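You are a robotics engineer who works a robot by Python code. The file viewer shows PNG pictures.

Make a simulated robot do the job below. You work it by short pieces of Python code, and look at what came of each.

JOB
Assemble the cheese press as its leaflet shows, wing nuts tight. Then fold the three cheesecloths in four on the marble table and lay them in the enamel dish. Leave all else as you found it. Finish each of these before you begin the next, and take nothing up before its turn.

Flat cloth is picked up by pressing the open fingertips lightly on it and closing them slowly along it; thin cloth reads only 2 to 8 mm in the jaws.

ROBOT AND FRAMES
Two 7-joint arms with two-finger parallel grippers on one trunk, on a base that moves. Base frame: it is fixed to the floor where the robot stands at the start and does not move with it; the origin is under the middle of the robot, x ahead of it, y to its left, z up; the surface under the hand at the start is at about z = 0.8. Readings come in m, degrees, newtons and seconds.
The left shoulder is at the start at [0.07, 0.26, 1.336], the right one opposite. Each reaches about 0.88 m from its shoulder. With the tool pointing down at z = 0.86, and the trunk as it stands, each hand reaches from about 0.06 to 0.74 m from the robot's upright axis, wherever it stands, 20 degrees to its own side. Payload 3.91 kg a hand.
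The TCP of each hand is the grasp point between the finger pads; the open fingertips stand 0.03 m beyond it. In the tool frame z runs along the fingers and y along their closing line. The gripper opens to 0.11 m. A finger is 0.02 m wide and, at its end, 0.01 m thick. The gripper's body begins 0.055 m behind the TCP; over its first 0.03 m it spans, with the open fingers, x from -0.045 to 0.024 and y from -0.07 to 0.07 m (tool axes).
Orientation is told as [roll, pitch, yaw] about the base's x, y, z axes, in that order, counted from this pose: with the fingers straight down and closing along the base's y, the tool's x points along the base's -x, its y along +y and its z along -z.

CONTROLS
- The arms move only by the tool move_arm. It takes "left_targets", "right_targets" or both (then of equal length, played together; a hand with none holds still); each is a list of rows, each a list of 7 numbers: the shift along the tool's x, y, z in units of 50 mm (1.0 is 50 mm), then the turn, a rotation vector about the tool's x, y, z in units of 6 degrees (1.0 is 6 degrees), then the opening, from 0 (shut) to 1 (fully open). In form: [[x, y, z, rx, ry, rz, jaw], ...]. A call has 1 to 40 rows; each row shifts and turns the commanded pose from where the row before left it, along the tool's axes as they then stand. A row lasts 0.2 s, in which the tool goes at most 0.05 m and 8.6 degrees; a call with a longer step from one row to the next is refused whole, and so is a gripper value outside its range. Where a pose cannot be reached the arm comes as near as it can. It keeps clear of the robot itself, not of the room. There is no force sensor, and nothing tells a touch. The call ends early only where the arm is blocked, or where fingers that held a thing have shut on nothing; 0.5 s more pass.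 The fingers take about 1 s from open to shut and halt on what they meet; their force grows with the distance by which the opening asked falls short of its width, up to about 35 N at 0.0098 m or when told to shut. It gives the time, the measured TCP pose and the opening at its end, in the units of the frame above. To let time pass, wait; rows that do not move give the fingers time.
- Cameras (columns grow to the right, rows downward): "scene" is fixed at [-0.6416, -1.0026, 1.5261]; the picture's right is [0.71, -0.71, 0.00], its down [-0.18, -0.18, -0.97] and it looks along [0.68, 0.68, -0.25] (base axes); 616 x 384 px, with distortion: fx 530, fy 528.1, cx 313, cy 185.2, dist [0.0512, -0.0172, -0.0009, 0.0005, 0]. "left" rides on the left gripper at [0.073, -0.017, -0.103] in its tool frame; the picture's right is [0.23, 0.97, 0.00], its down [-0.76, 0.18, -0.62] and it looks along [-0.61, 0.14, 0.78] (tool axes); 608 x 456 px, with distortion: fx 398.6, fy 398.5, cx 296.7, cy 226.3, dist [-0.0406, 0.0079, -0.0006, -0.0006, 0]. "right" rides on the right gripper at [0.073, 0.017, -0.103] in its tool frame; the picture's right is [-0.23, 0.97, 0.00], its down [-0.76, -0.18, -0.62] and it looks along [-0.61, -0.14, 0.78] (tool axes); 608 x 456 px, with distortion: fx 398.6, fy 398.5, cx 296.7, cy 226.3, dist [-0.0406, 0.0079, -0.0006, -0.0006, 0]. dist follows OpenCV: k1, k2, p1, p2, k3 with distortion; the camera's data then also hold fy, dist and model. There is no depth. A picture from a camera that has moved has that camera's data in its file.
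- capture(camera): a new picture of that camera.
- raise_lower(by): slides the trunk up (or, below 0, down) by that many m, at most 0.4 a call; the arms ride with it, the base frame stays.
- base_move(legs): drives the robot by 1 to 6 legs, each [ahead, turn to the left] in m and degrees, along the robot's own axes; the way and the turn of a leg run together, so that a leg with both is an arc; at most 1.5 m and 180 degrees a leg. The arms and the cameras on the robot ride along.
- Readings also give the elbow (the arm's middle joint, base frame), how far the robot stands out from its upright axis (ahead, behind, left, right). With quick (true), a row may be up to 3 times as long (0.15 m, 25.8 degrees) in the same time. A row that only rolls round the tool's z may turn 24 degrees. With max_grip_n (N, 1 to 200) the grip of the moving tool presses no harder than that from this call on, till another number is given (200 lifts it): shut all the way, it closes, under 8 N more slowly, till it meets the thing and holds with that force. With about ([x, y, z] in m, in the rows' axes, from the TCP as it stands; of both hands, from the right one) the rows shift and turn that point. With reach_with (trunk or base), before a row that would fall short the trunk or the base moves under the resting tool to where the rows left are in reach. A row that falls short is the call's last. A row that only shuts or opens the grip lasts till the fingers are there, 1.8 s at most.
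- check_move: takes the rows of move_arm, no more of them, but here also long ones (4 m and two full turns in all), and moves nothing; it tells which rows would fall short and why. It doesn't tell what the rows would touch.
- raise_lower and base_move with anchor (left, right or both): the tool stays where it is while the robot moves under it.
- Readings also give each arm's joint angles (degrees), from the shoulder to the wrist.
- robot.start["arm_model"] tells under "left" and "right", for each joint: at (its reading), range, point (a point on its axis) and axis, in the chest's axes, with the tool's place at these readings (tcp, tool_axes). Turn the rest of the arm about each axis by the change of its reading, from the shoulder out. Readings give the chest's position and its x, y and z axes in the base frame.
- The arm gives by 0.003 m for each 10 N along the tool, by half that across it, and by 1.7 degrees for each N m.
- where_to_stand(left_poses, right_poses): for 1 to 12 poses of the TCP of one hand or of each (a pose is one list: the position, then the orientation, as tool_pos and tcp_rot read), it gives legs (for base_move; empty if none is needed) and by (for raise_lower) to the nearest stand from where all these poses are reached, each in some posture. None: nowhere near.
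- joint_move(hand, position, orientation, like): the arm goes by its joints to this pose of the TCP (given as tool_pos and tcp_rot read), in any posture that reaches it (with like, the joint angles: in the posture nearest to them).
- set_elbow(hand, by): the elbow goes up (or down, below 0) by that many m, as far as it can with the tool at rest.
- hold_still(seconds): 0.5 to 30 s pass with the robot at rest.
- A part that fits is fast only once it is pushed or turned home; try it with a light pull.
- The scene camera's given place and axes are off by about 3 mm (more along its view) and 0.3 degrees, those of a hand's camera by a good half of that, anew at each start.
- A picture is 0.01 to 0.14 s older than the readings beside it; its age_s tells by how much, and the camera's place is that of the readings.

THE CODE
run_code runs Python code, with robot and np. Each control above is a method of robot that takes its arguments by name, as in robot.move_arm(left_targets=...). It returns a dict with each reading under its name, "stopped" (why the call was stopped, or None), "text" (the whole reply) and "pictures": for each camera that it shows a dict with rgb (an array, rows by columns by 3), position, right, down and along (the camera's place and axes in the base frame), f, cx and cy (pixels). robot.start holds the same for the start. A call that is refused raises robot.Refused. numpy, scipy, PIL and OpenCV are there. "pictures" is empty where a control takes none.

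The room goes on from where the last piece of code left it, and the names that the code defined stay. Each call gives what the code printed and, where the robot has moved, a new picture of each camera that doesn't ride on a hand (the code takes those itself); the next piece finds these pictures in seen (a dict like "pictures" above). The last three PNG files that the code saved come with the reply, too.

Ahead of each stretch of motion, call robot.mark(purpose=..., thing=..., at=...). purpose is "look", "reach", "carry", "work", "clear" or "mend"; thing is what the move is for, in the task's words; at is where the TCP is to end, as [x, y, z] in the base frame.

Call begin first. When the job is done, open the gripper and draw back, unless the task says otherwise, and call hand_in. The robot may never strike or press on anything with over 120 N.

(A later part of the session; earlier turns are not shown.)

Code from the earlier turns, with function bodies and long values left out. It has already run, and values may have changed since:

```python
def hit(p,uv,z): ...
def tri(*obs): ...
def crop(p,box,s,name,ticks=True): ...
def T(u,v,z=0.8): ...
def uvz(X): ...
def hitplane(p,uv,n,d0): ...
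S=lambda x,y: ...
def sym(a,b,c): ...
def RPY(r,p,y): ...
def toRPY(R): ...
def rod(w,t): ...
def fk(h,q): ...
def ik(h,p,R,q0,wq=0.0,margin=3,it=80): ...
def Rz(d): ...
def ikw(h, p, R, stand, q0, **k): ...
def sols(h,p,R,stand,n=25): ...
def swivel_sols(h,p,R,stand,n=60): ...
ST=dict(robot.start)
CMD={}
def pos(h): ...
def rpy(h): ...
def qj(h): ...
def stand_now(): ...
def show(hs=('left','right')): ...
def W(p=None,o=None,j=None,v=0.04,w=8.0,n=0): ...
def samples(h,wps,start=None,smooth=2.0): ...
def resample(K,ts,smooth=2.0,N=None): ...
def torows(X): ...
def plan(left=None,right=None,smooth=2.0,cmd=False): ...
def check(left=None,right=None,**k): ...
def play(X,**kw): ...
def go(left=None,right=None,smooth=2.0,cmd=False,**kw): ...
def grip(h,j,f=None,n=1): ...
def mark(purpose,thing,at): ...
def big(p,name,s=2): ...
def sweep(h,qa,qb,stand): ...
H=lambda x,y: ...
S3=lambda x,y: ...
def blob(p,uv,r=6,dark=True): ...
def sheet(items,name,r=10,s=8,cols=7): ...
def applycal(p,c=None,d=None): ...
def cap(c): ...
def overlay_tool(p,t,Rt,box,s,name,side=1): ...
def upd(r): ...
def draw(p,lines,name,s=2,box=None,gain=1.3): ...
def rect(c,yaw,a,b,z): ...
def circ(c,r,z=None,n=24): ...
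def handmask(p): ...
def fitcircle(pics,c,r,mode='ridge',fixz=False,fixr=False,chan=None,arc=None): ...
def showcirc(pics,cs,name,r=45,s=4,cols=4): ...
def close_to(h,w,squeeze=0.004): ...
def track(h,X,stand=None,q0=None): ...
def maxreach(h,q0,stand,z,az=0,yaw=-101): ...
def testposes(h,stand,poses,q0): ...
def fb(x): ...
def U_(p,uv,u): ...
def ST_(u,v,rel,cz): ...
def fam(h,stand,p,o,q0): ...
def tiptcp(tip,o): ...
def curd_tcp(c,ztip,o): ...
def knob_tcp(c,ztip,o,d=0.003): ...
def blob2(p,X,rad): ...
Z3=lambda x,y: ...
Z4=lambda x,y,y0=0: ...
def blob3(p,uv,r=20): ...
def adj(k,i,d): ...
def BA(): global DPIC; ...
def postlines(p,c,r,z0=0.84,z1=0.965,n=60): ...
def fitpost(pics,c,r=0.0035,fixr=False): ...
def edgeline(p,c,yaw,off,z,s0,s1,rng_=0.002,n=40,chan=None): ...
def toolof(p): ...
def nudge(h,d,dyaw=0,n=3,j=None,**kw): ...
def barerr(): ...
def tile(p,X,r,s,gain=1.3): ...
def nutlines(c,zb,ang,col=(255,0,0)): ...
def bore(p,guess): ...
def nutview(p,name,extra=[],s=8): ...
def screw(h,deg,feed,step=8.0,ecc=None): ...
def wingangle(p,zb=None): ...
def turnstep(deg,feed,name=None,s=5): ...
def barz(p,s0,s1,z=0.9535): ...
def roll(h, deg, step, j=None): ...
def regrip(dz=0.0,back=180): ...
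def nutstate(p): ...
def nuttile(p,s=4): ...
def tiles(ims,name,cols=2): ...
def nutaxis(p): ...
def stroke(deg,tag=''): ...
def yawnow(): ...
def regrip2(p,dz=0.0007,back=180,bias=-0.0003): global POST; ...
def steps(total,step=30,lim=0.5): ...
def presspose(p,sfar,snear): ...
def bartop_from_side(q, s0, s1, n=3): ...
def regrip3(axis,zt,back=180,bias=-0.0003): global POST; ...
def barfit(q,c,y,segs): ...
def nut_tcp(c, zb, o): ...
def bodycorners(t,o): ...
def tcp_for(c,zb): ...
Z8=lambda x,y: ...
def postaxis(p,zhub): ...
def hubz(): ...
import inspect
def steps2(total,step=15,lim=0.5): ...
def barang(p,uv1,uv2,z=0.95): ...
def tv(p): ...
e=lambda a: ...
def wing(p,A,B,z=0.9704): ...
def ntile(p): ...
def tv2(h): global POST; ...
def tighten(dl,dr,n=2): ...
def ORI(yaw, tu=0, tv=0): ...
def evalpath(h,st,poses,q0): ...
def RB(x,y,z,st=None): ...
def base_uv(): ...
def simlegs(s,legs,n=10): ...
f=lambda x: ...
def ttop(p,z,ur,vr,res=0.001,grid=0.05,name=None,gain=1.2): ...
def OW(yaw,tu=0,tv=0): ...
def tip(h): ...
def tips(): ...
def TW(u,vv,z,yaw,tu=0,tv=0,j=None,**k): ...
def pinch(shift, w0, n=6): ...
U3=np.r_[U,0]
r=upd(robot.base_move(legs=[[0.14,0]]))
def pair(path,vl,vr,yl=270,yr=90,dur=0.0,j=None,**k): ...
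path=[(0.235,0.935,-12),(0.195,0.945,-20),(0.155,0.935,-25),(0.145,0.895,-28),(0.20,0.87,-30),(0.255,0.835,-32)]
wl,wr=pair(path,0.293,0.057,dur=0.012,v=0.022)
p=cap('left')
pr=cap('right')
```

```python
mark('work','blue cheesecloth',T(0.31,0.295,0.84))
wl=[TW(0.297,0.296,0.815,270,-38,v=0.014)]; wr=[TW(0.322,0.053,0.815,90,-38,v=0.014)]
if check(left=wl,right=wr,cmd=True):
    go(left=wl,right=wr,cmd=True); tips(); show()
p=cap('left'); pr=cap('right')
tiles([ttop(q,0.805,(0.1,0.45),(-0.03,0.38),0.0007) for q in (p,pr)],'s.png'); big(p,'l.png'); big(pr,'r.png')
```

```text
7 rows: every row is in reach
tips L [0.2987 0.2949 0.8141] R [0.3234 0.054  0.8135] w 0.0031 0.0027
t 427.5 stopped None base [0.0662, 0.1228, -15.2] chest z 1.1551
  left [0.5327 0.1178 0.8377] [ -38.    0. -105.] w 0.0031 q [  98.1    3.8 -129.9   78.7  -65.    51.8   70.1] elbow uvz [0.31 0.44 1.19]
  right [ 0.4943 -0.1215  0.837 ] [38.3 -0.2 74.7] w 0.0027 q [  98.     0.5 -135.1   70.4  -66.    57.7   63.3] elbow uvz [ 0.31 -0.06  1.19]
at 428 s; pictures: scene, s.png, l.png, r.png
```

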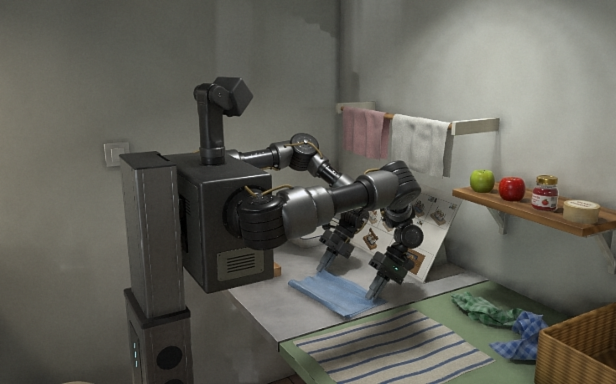

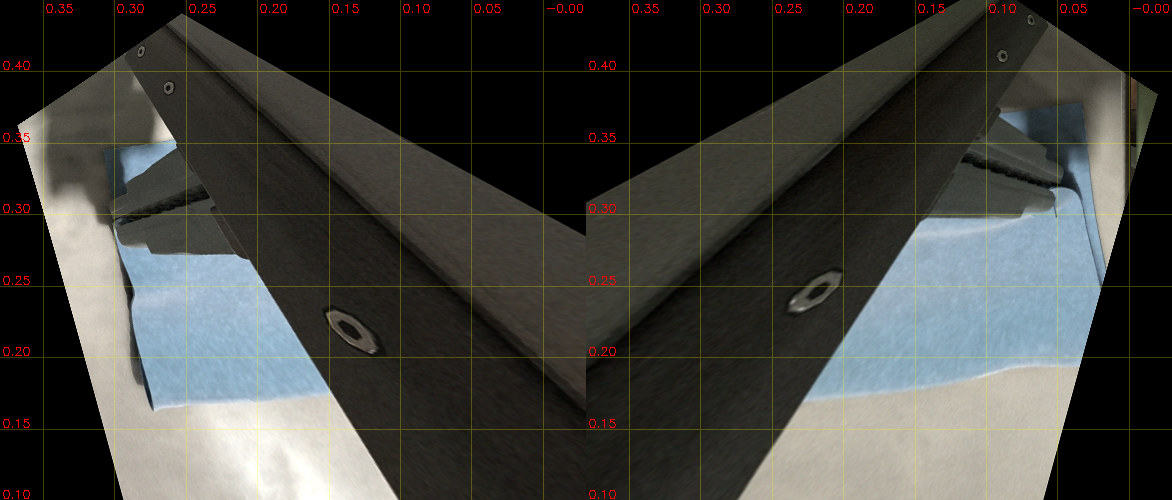

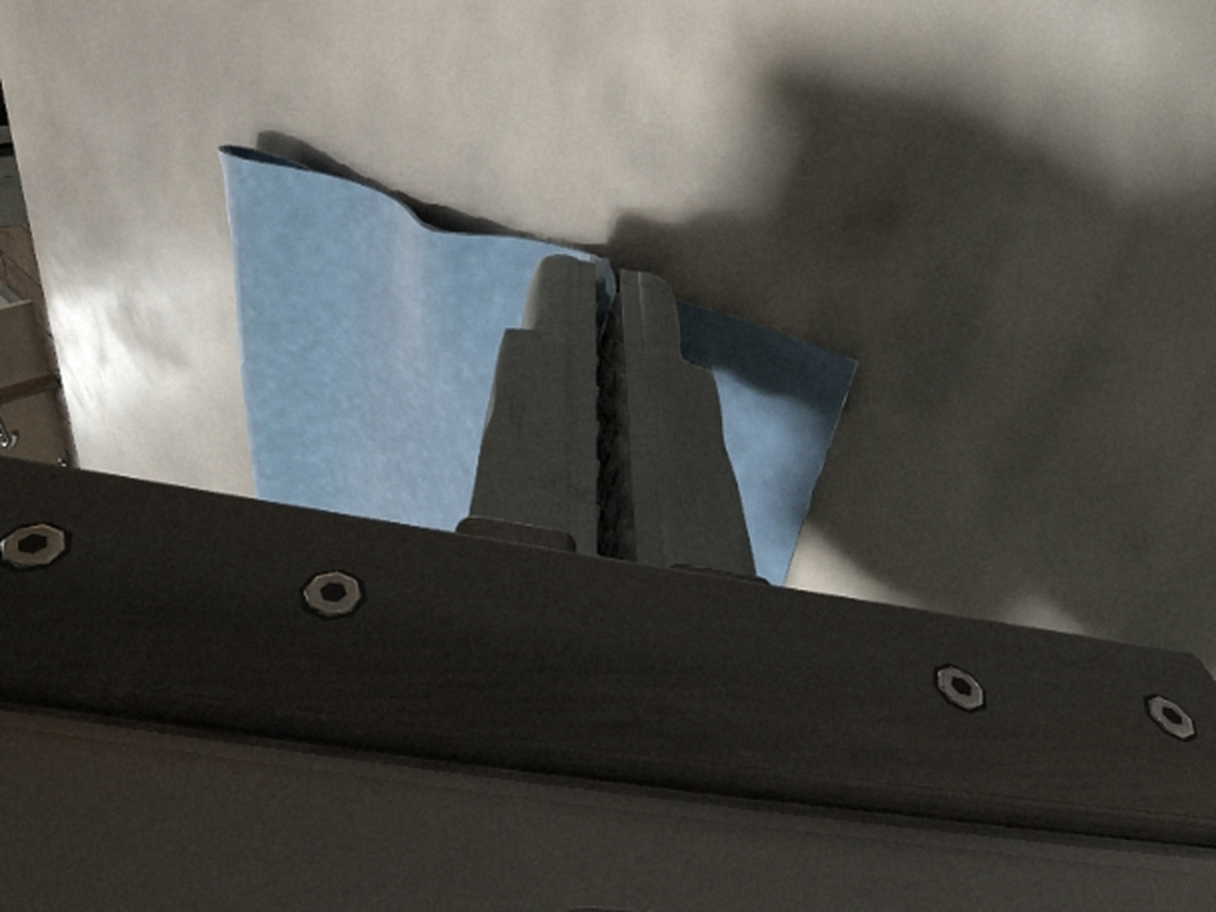

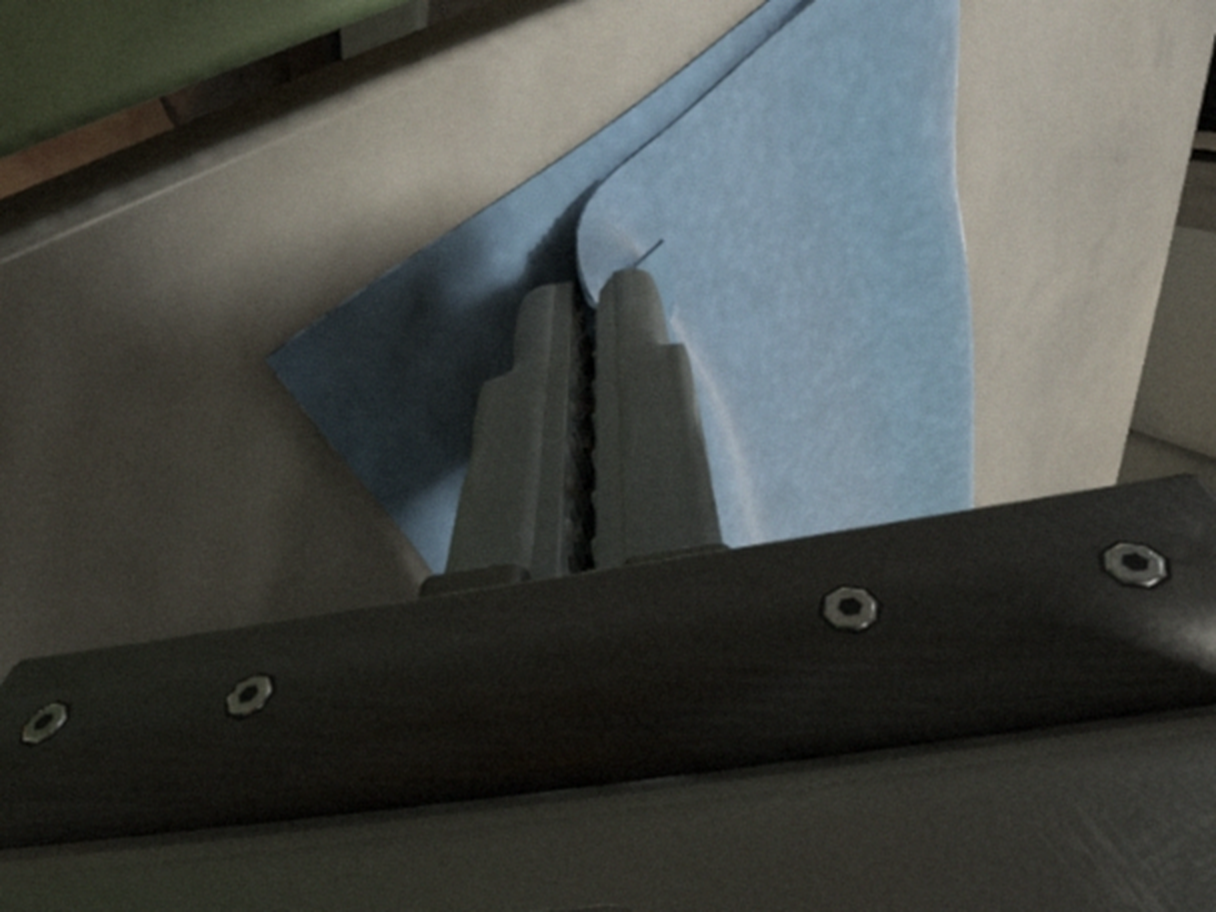

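```python
mark('clear','blue cheesecloth',T(0.34,0.296,0.90))
wl=[TW(0.299,0.296,0.819,270,-38,j=0.2,n=2),TW(0.335,0.296,0.845,270,-34,j=0.3,v=0.02),TW(0.335,0.296,0.89,270,-15,j=0.4,v=0.025)]
wr=[TW(0.324,0.053,0.819,90,-38,j=0.2,n=2),TW(0.36,0.053,0.845,90,-34,j=0.3,v=0.02),TW(0.355,0.053,0.89,90,-15,j=0.4,v=0.025)]
if check(left=wl,right=wr,cmd=True):
    go(left=wl,right=wr,cmd=True); tips()
p=cap('left'); pr=cap('right')
tiles([ttop(q,0.805,(0.1,0.45),(-0.03,0.38),0.0007) for q in (p,pr)],'s.png'); big(p,'l.png'); big(pr,'r.png')
```

```text
9 rows: every row is in reach
tips L [0.3369 0.2956 0.8885] R [0.3565 0.053  0.8885] w 0.0428 0.0425
at 430 s; pictures: scene, s.png, l.png, r.png
```

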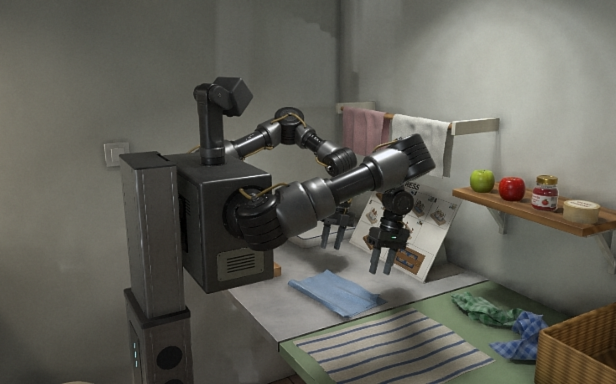

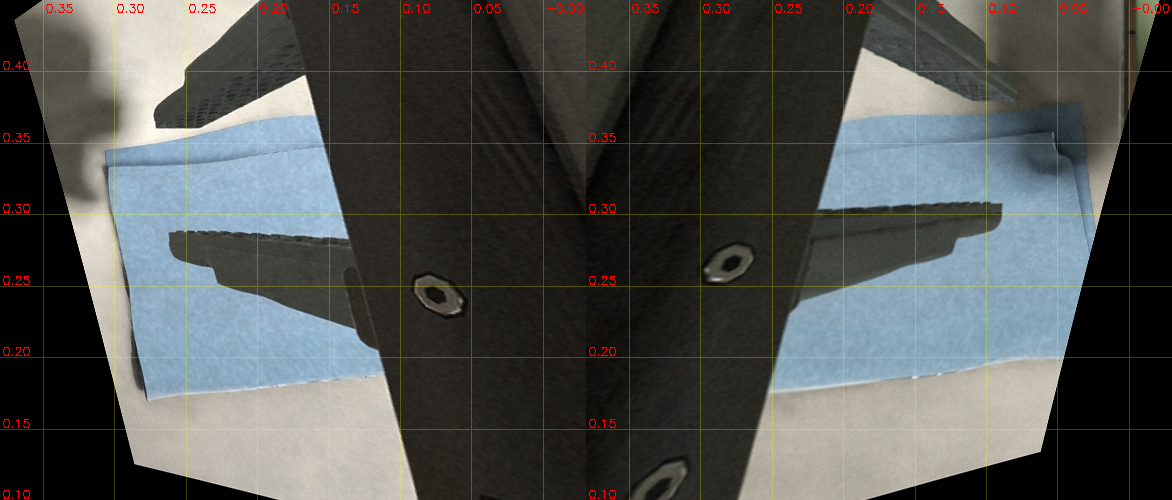

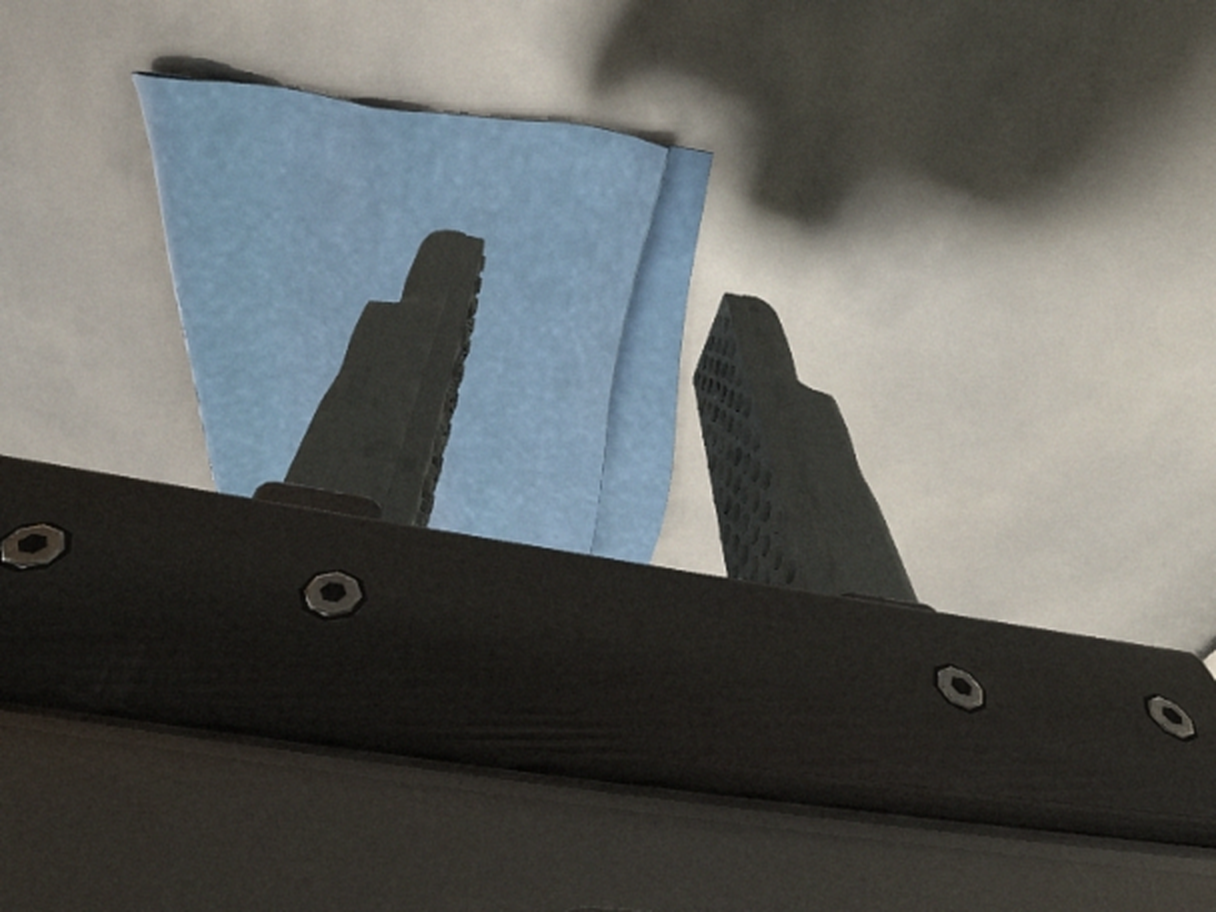

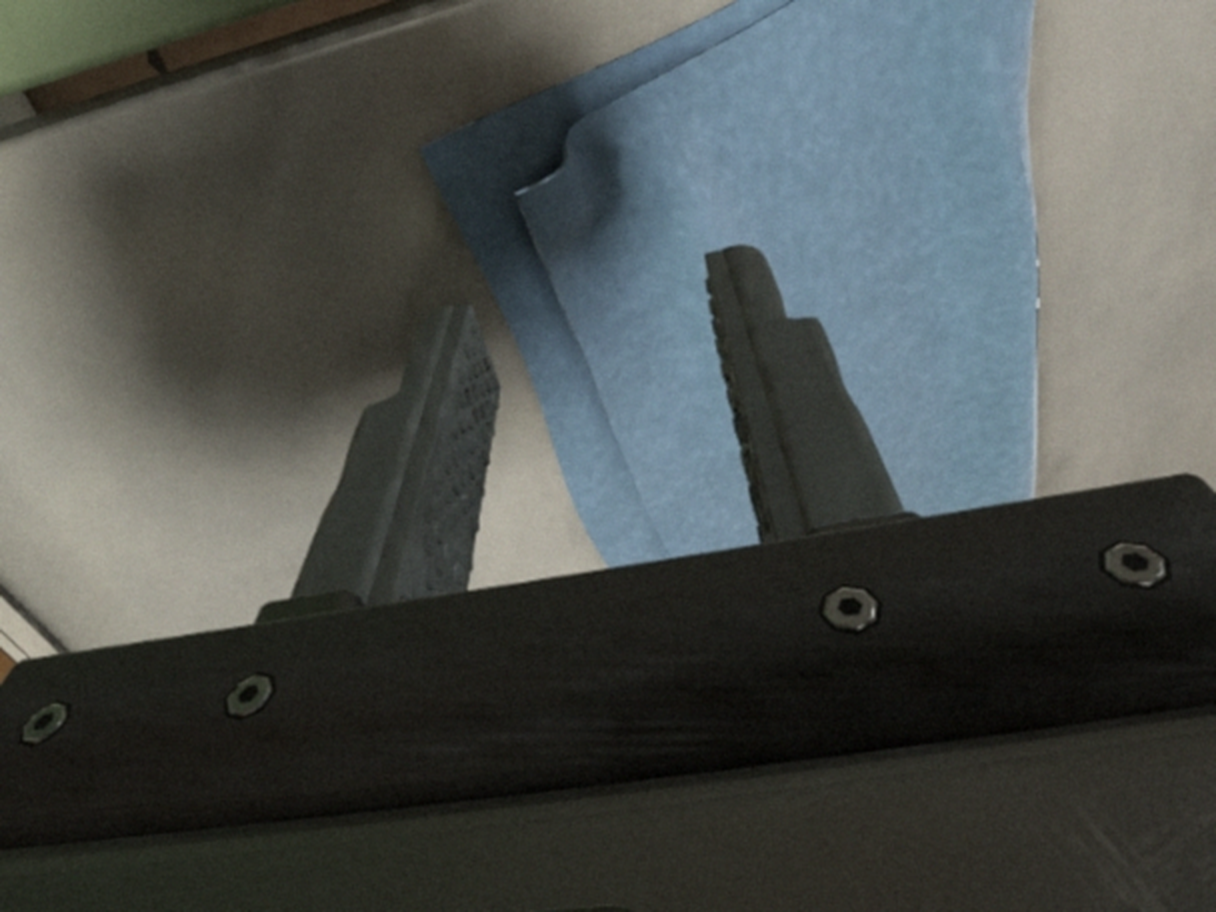

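```python
mark('reach','blue cheesecloth',T(0.346,0.168,0.88))
wl=[TW(0.35,0.24,0.885,228,-13,j=0.46),TW(0.352,0.168,0.86,186,-12,j=0.46)]
wr=[TW(0.25,0.08,0.885,138,0,j=0.46),TW(0.198,0.153,0.86,186,12,j=0.46)]
if check(left=wl,right=wr,cmd=True):
    go(left=wl,right=wr,cmd=True); tips(); show()
p=cap('left'); pr=cap('right')
tiles([ttop(q,0.805,(0.1,0.45),(-0.03,0.38),0.0007) for q in (p,pr)],'s.png'); big(p,'l.png'); big(pr,'r.png')
```

```text
15 rows: every row is in reach
tips L [0.3539 0.1671 0.8592] R [0.1995 0.153  0.8587] w 0.049 0.0513
t 433.4 stopped None base [0.0662, 0.1228, -15.2] chest z 1.1551
  left [ 0.5413 -0.0169  0.8885] [ -1.4 -12.3 171.2] w 0.049 q [ 110.1   -9.  -128.2   82.1  -50.2   37.2    9.6] elbow uvz [0.29 0.35 1.26]
  right [0.3764 0.0126 0.8881] [  1.   11.7 171.1] w 0.0513 q [ 113.7  -11.7 -114.2  134.3  -62.3   -9.4   45. ] elbow uvz [0.27 0.02 1.29]
at 433 s; pictures: scene, s.png, l.png, r.png
```

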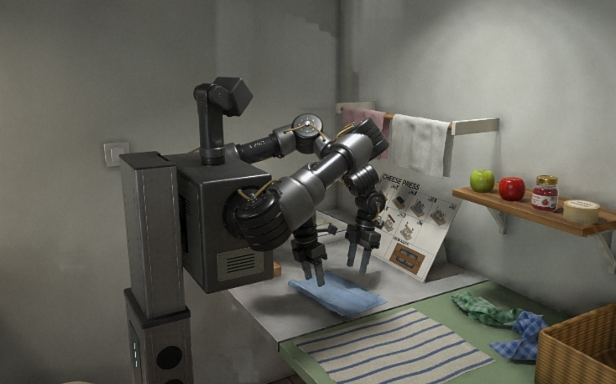

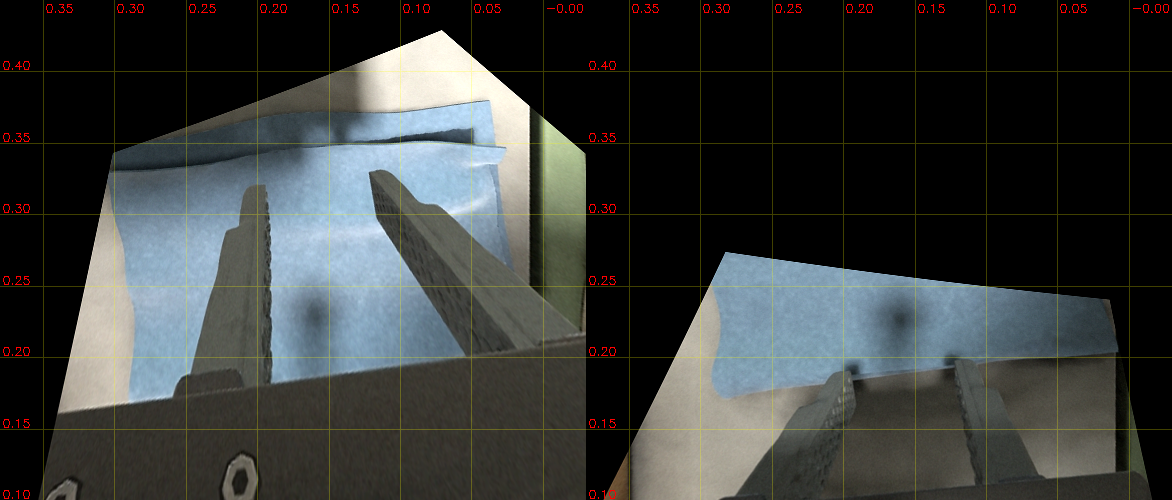

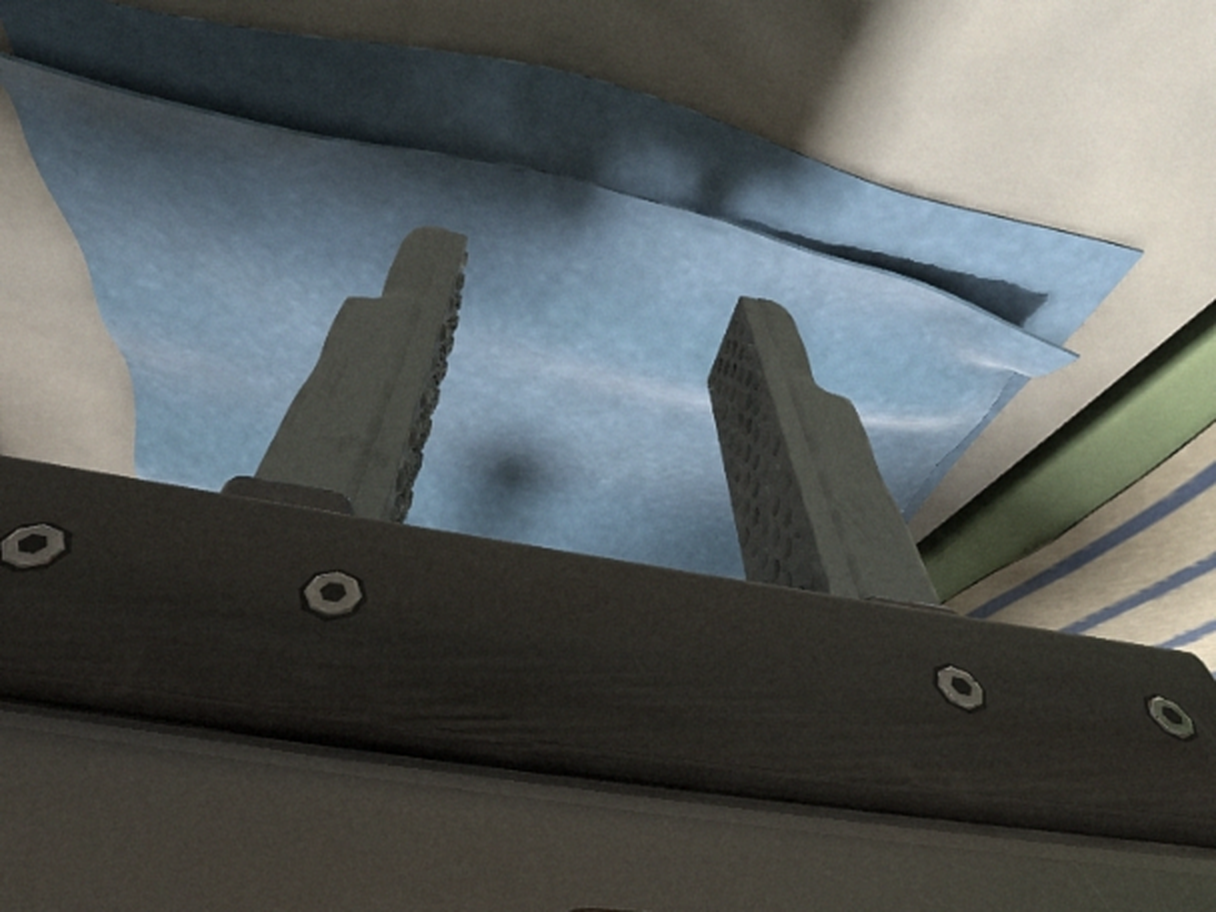

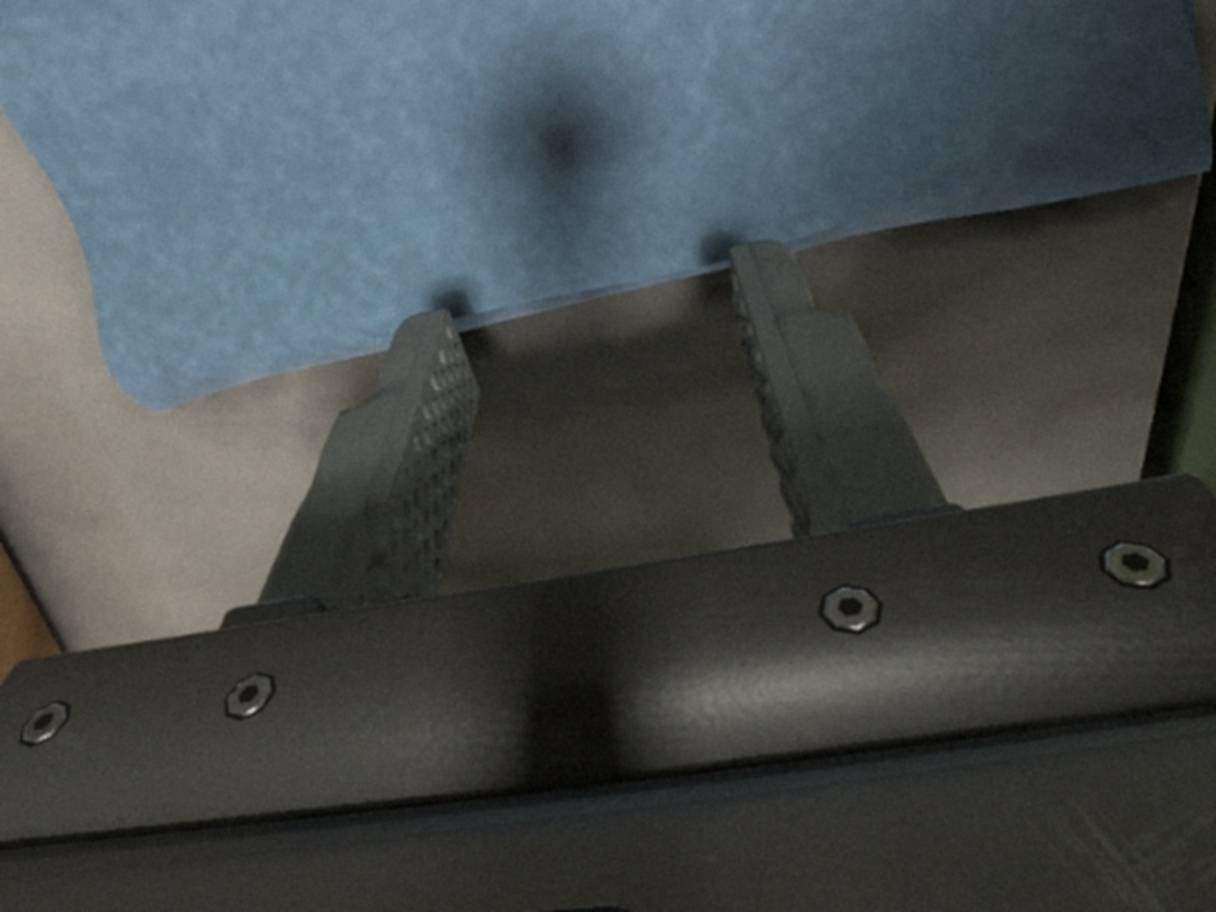

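```python
mark('reach','blue cheesecloth',T(0.35,0.170,0.83))
wl=[TW(0.344,0.170,0.82,187,-12,j=0.47,v=0.02),TW(0.3435,0.170,0.8005,187,-12,j=0.47,v=0.008)]
wr=[TW(0.207,0.152,0.82,187,12,j=0.47,v=0.02),TW(0.208,0.152,0.8015,187,12,j=0.47,v=0.008)]
if check(left=wl,right=wr,cmd=True):
    go(left=wl,right=wr,cmd=True); tips()
p0=cap('left'); pr0=cap('right')
mark('work','blue cheesecloth',T(0.35,0.170,0.83))
pinch({'left':0*U3,'right':0*U3},0.0517,8); tips()
p=cap('left'); pr=cap('right'); big(p,'l.png'); big(pr,'r.png'); tiles([p0['rgb'],pr0['rgb']],'s.png')
```

```text
7 rows: every row is in reach
tips L [0.3452 0.1692 0.8045] R [0.2087 0.1529 0.8046] w 0.0513 0.051
tips L [0.3445 0.1689 0.8042] R [0.2086 0.1525 0.8044] w 0.0034 0.0031
at 444 s; pictures: scene, l.png, r.png, s.png
```

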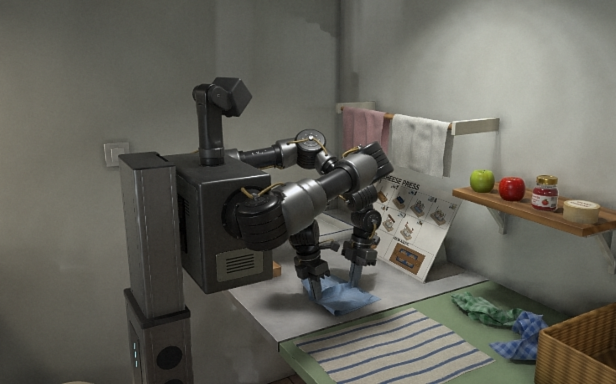

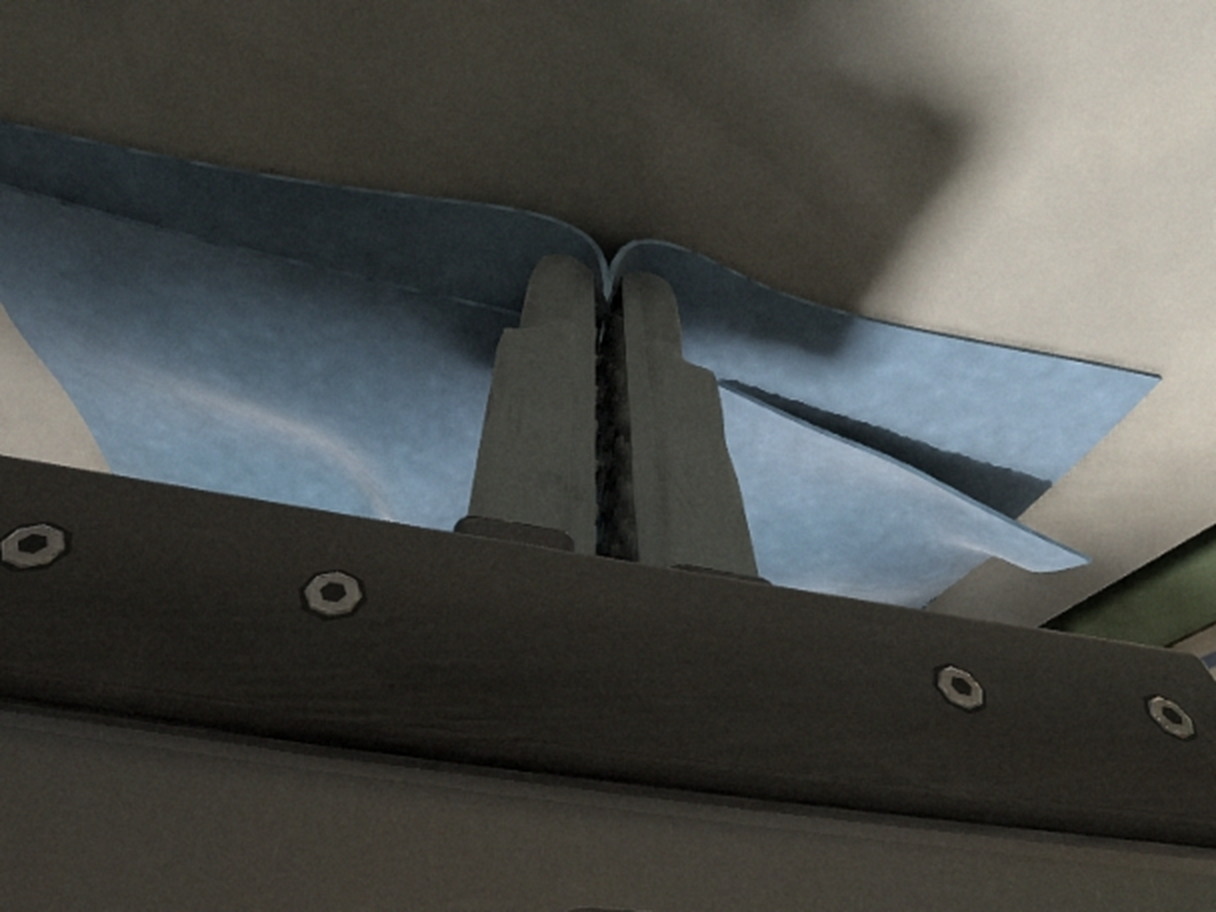

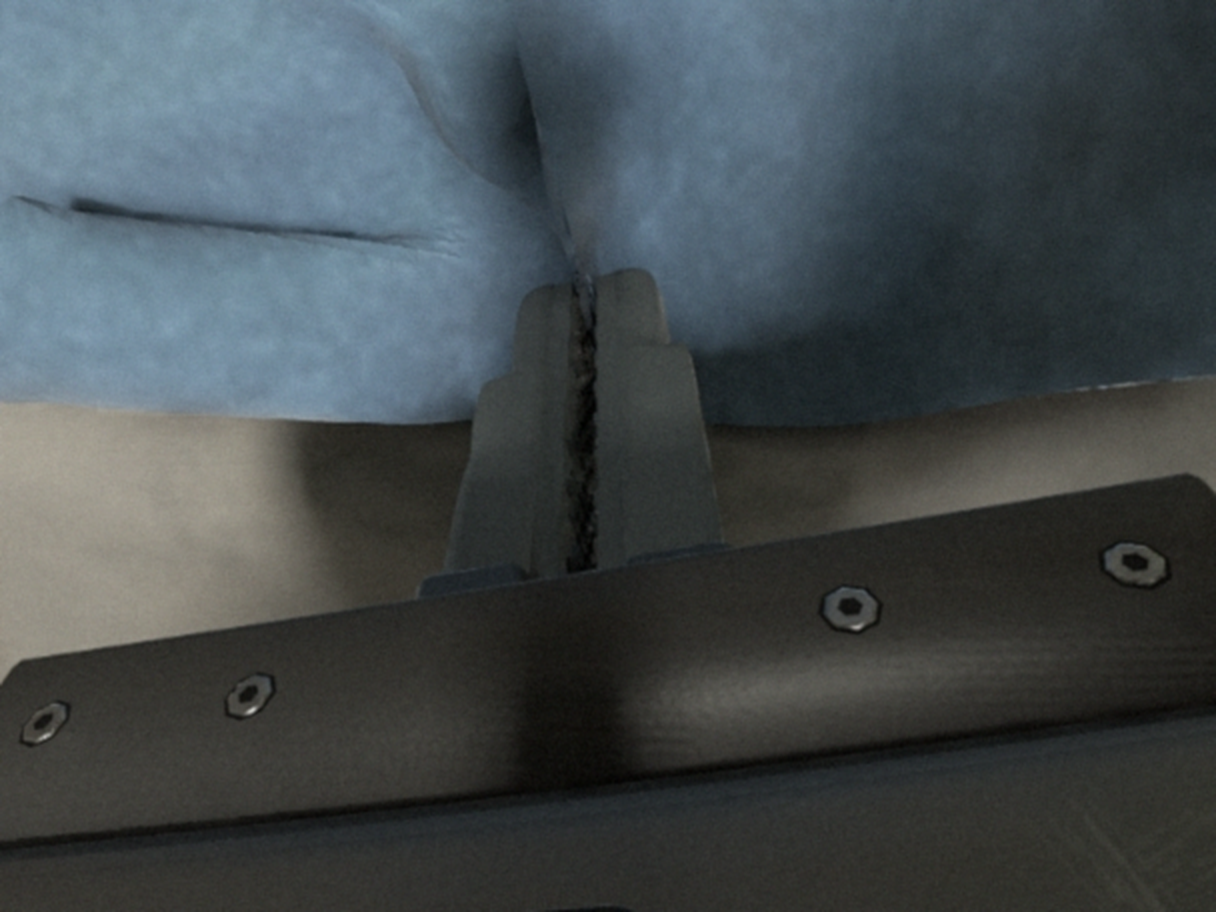

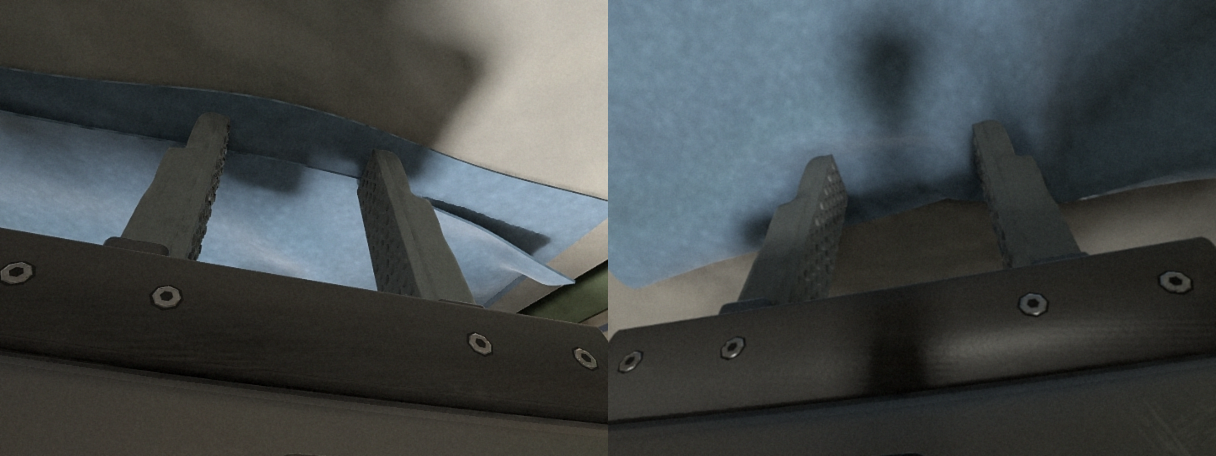

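```python
mark('work','blue cheesecloth',T(0.35,0.170,0.97))
wl=[TW(0.3445,0.170,0.82,187,-12,v=0.012),TW(0.3445,0.170,0.935,187,-12,v=0.025)]
wr=[TW(0.208,0.152,0.82,187,12,v=0.012),TW(0.208,0.152,0.935,187,12,v=0.025)]
if check(left=wl,right=wr,cmd=True):
    t0=ST['t']; go(left=wl,right=wr,cmd=True); tips(); print(ST['t']-t0); show()
p=cap('left'); pr=cap('right'); big(p,'l.png'); big(pr,'r.png'); s=cap('scene'); crop(s,(270,200,430,330),7,'s.png',False)
```

```text
9 rows: every row is in reach
tips L [0.3465 0.1698 0.9341] R [0.2094 0.1515 0.9343] w 0.0031 0.0031
2.3000000000000114
t 446.3 stopped None base [0.0662, 0.1228, -15.2] chest z 1.155
  left [ 0.5347 -0.0121  0.9634] [ -1.2 -12.  172.3] w 0.0031 q [ 115.2   -5.1 -118.3   84.7  -61.    39.8    8.1] elbow uvz [0.28 0.38 1.3 ]
  right [0.3856 0.0087 0.9637] [  1.4  11.7 172.2] w 0.0031 q [ 121.7   -4.9 -103.8  135.2  -65.1    3.3   41.3] elbow uvz [ 0.26 -0.02  1.35]
at 448 s; pictures: scene, l.png, r.png, s.png
```

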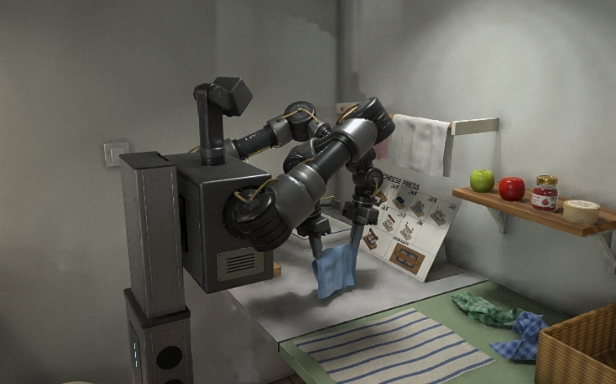

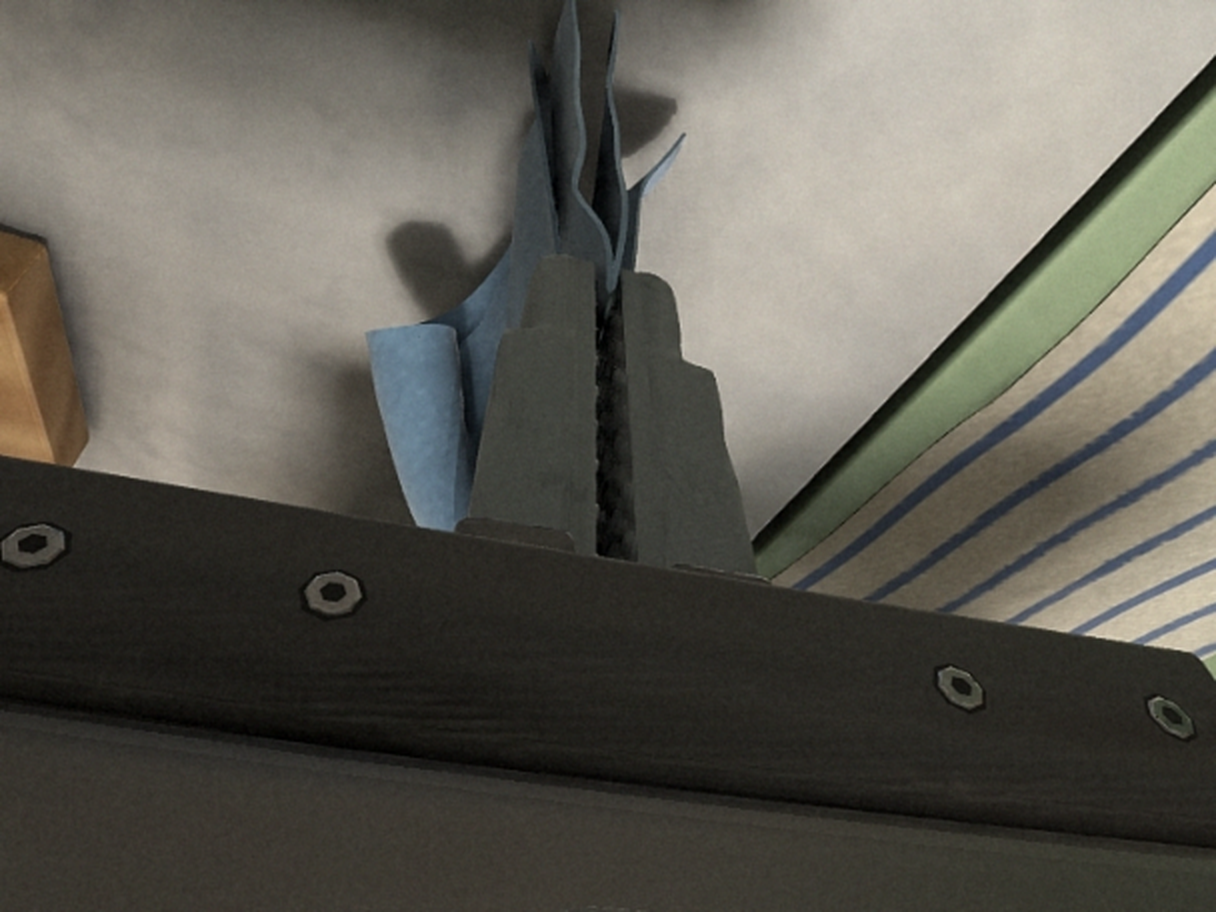

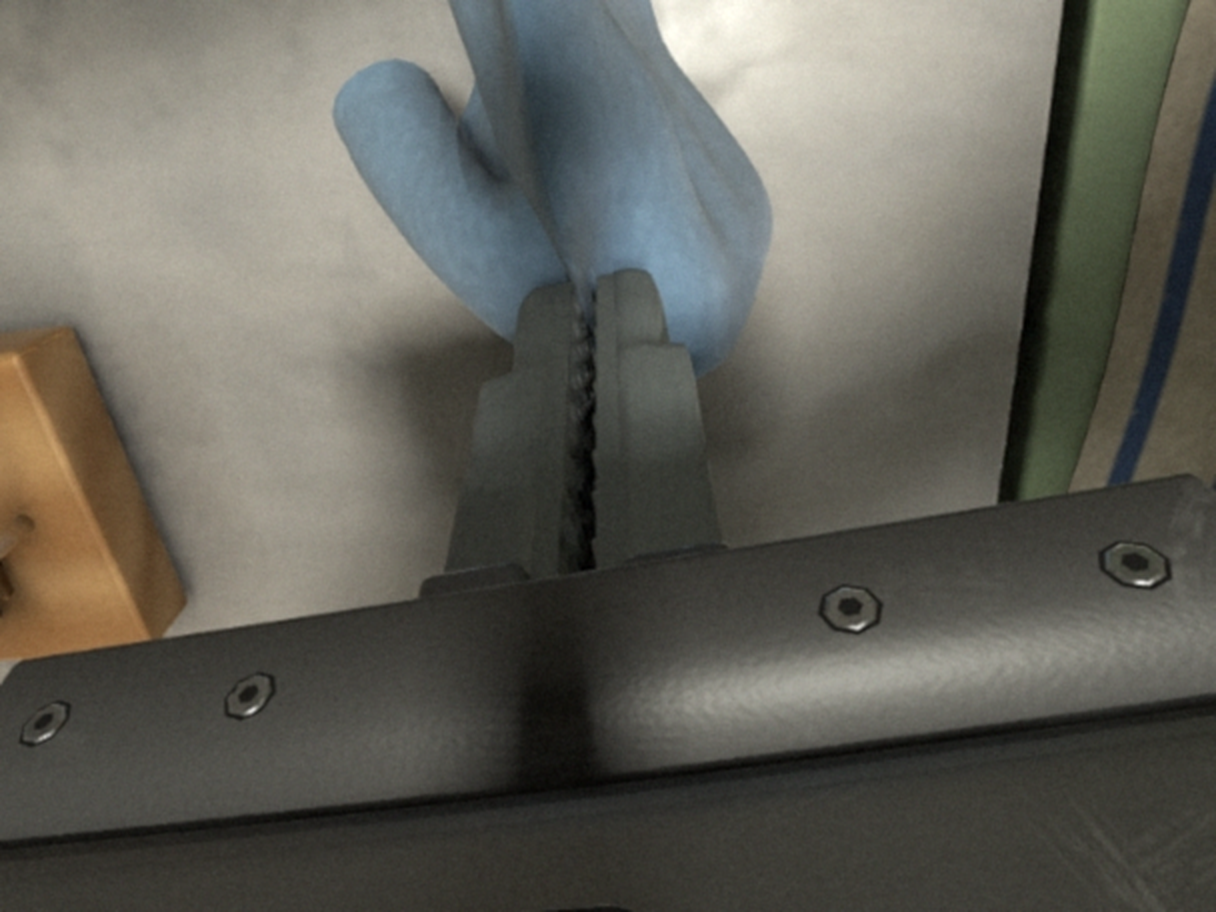

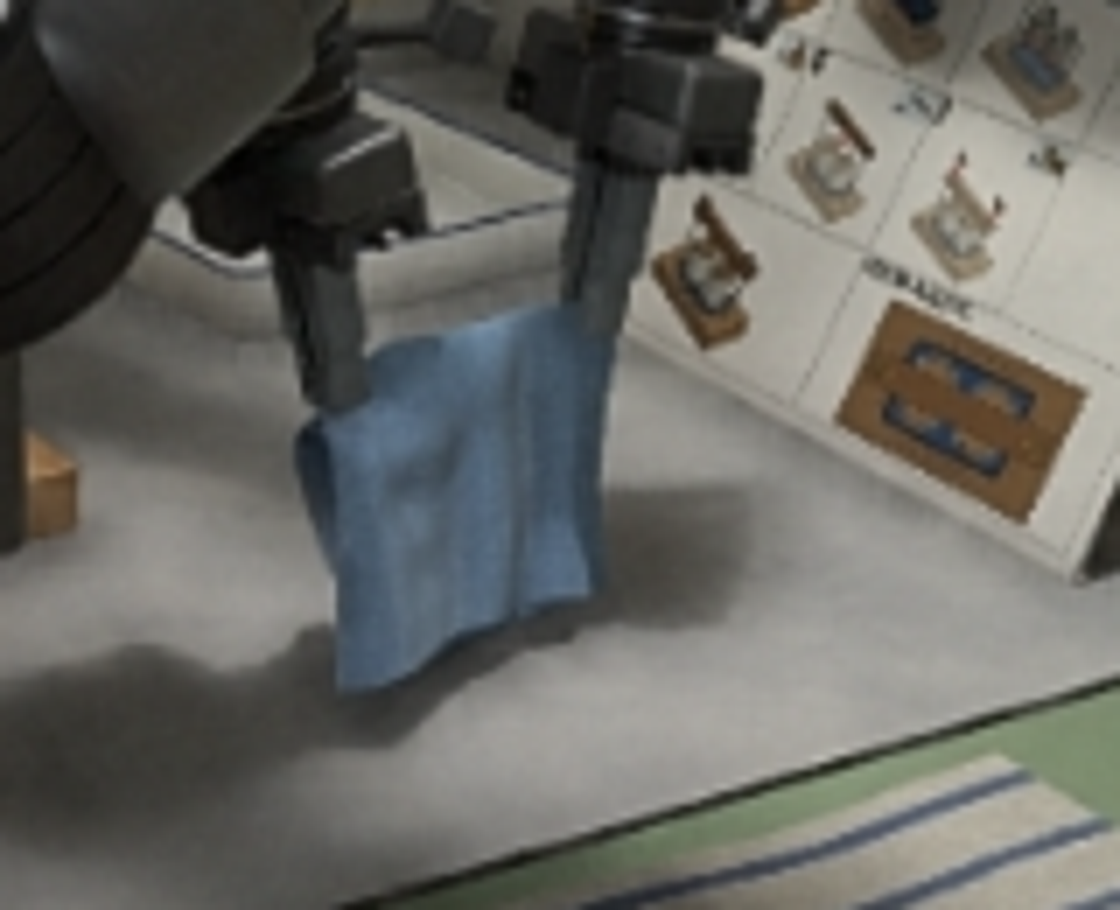

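```python
def tr2(a,b): 
    r=tri([p,pr],[H(*a),H(*b)]) if len(inspect.signature(tri).parameters)==2 else tri(p,H(*a),pr,H(*b)); return r
try:
    print(tr2((410,328),(385,62)))
except Exception as ex: print(ex)
for z in (0.81,0.82,0.83,0.84,0.85):
    print(z,uvz(hit(p,H(410,328),z)),uvz(hit(pr,H(385,62),z)),'| L corners',[uvz(hit(p,H(*a),z))[:2] for a in ((532,45),(616,12),(685,133))])
```

```text
too many values to unpack (expected 2)
0.81 [0.2082 0.2079 0.81  ] [0.2602 0.2153 0.81  ] | L corners [array([0.3339, 0.1938]), array([0.3517, 0.1741]), array([0.3258, 0.1406])]
0.82 [0.218  0.2074 0.82  ] [0.2601 0.2127 0.82  ] | L corners [array([0.3384, 0.1939]), array([0.3554, 0.1751]), array([0.3306, 0.143 ])]
0.83 [0.2277 0.2069 0.83  ] [0.2599 0.21   0.83  ] | L corners [array([0.3429, 0.194 ]), array([0.3591, 0.176 ]), array([0.3354, 0.1453])]
0.84 [0.2374 0.2064 0.84  ] [0.2597 0.2074 0.84  ] | L corners [array([0.3474, 0.1941]), array([0.3629, 0.1769]), array([0.3403, 0.1476])]
0.85 [0.2472 0.206  0.85  ] [0.2595 0.2048 0.85  ] | L corners [array([0.3518, 0.1942]), array([0.3666, 0.1779]), array([0.3451, 0.15  ])]
at 448 s; pictures: none, as the robot has not moved
```

```python
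def duo(c,ang,sep,z,tout=12,tlead=0,j=None,**k):
    # c centre (u,v); ang = direction right hand -> left hand; fingers lean inward by tout, and by tlead toward ang+90
    d=e(ang); n=e(ang+90); out=[]
    for s in (1,-1):
        q=np.array(c)+s*sep/2*d; t=-s*tout*d+tlead*n
        out.append(TW(q[0],q[1],z,180+ang,t[0],t[1],j=j,**k))
    return out
def duopath(L): return [a for a,b in L],[b for a,b in L]
mark('work','blue cheesecloth',T(0.365,0.13,0.84))
wl,wr=duopath([duo((0.295,0.255),7,0.139,0.94,v=0.03),duo((0.295,0.25),7,0.139,0.925,v=0.012),duo((0.297,0.22),7,0.139,0.897,12,3,v=0.018),duo((0.303,0.125),7,0.139,0.822,12,18,v=0.018),duo((0.305,0.11),7,0.139,0.814,12,20,v=0.012)])
if check(left=wl,right=wr,cmd=True):
    t0=ST['t']; go(left=wl,right=wr,cmd=True); tips(); print(ST['t']-t0); show()
p=cap('left'); pr=cap('right'); big(p,'l.png'); big(pr,'r.png'); s=cap('scene'); crop(s,(270,200,430,330),7,'s.png',False)
```

```text
18 rows: left hand would fall short: row 14, 15, 16, 17 (row 14: joint 2, 5 at its end (1 is at the shoulder); short by 0.008 m and 1.0 degrees; no clear posture reaches the last pose from here; it does with the tool turned by [-12.0, -9.0, -1.0] degrees about the base axes; with reach_with the robot looks for a place from which the rows are in reach)
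at 448 s; pictures: scene, l.png, r.png, s.png
```

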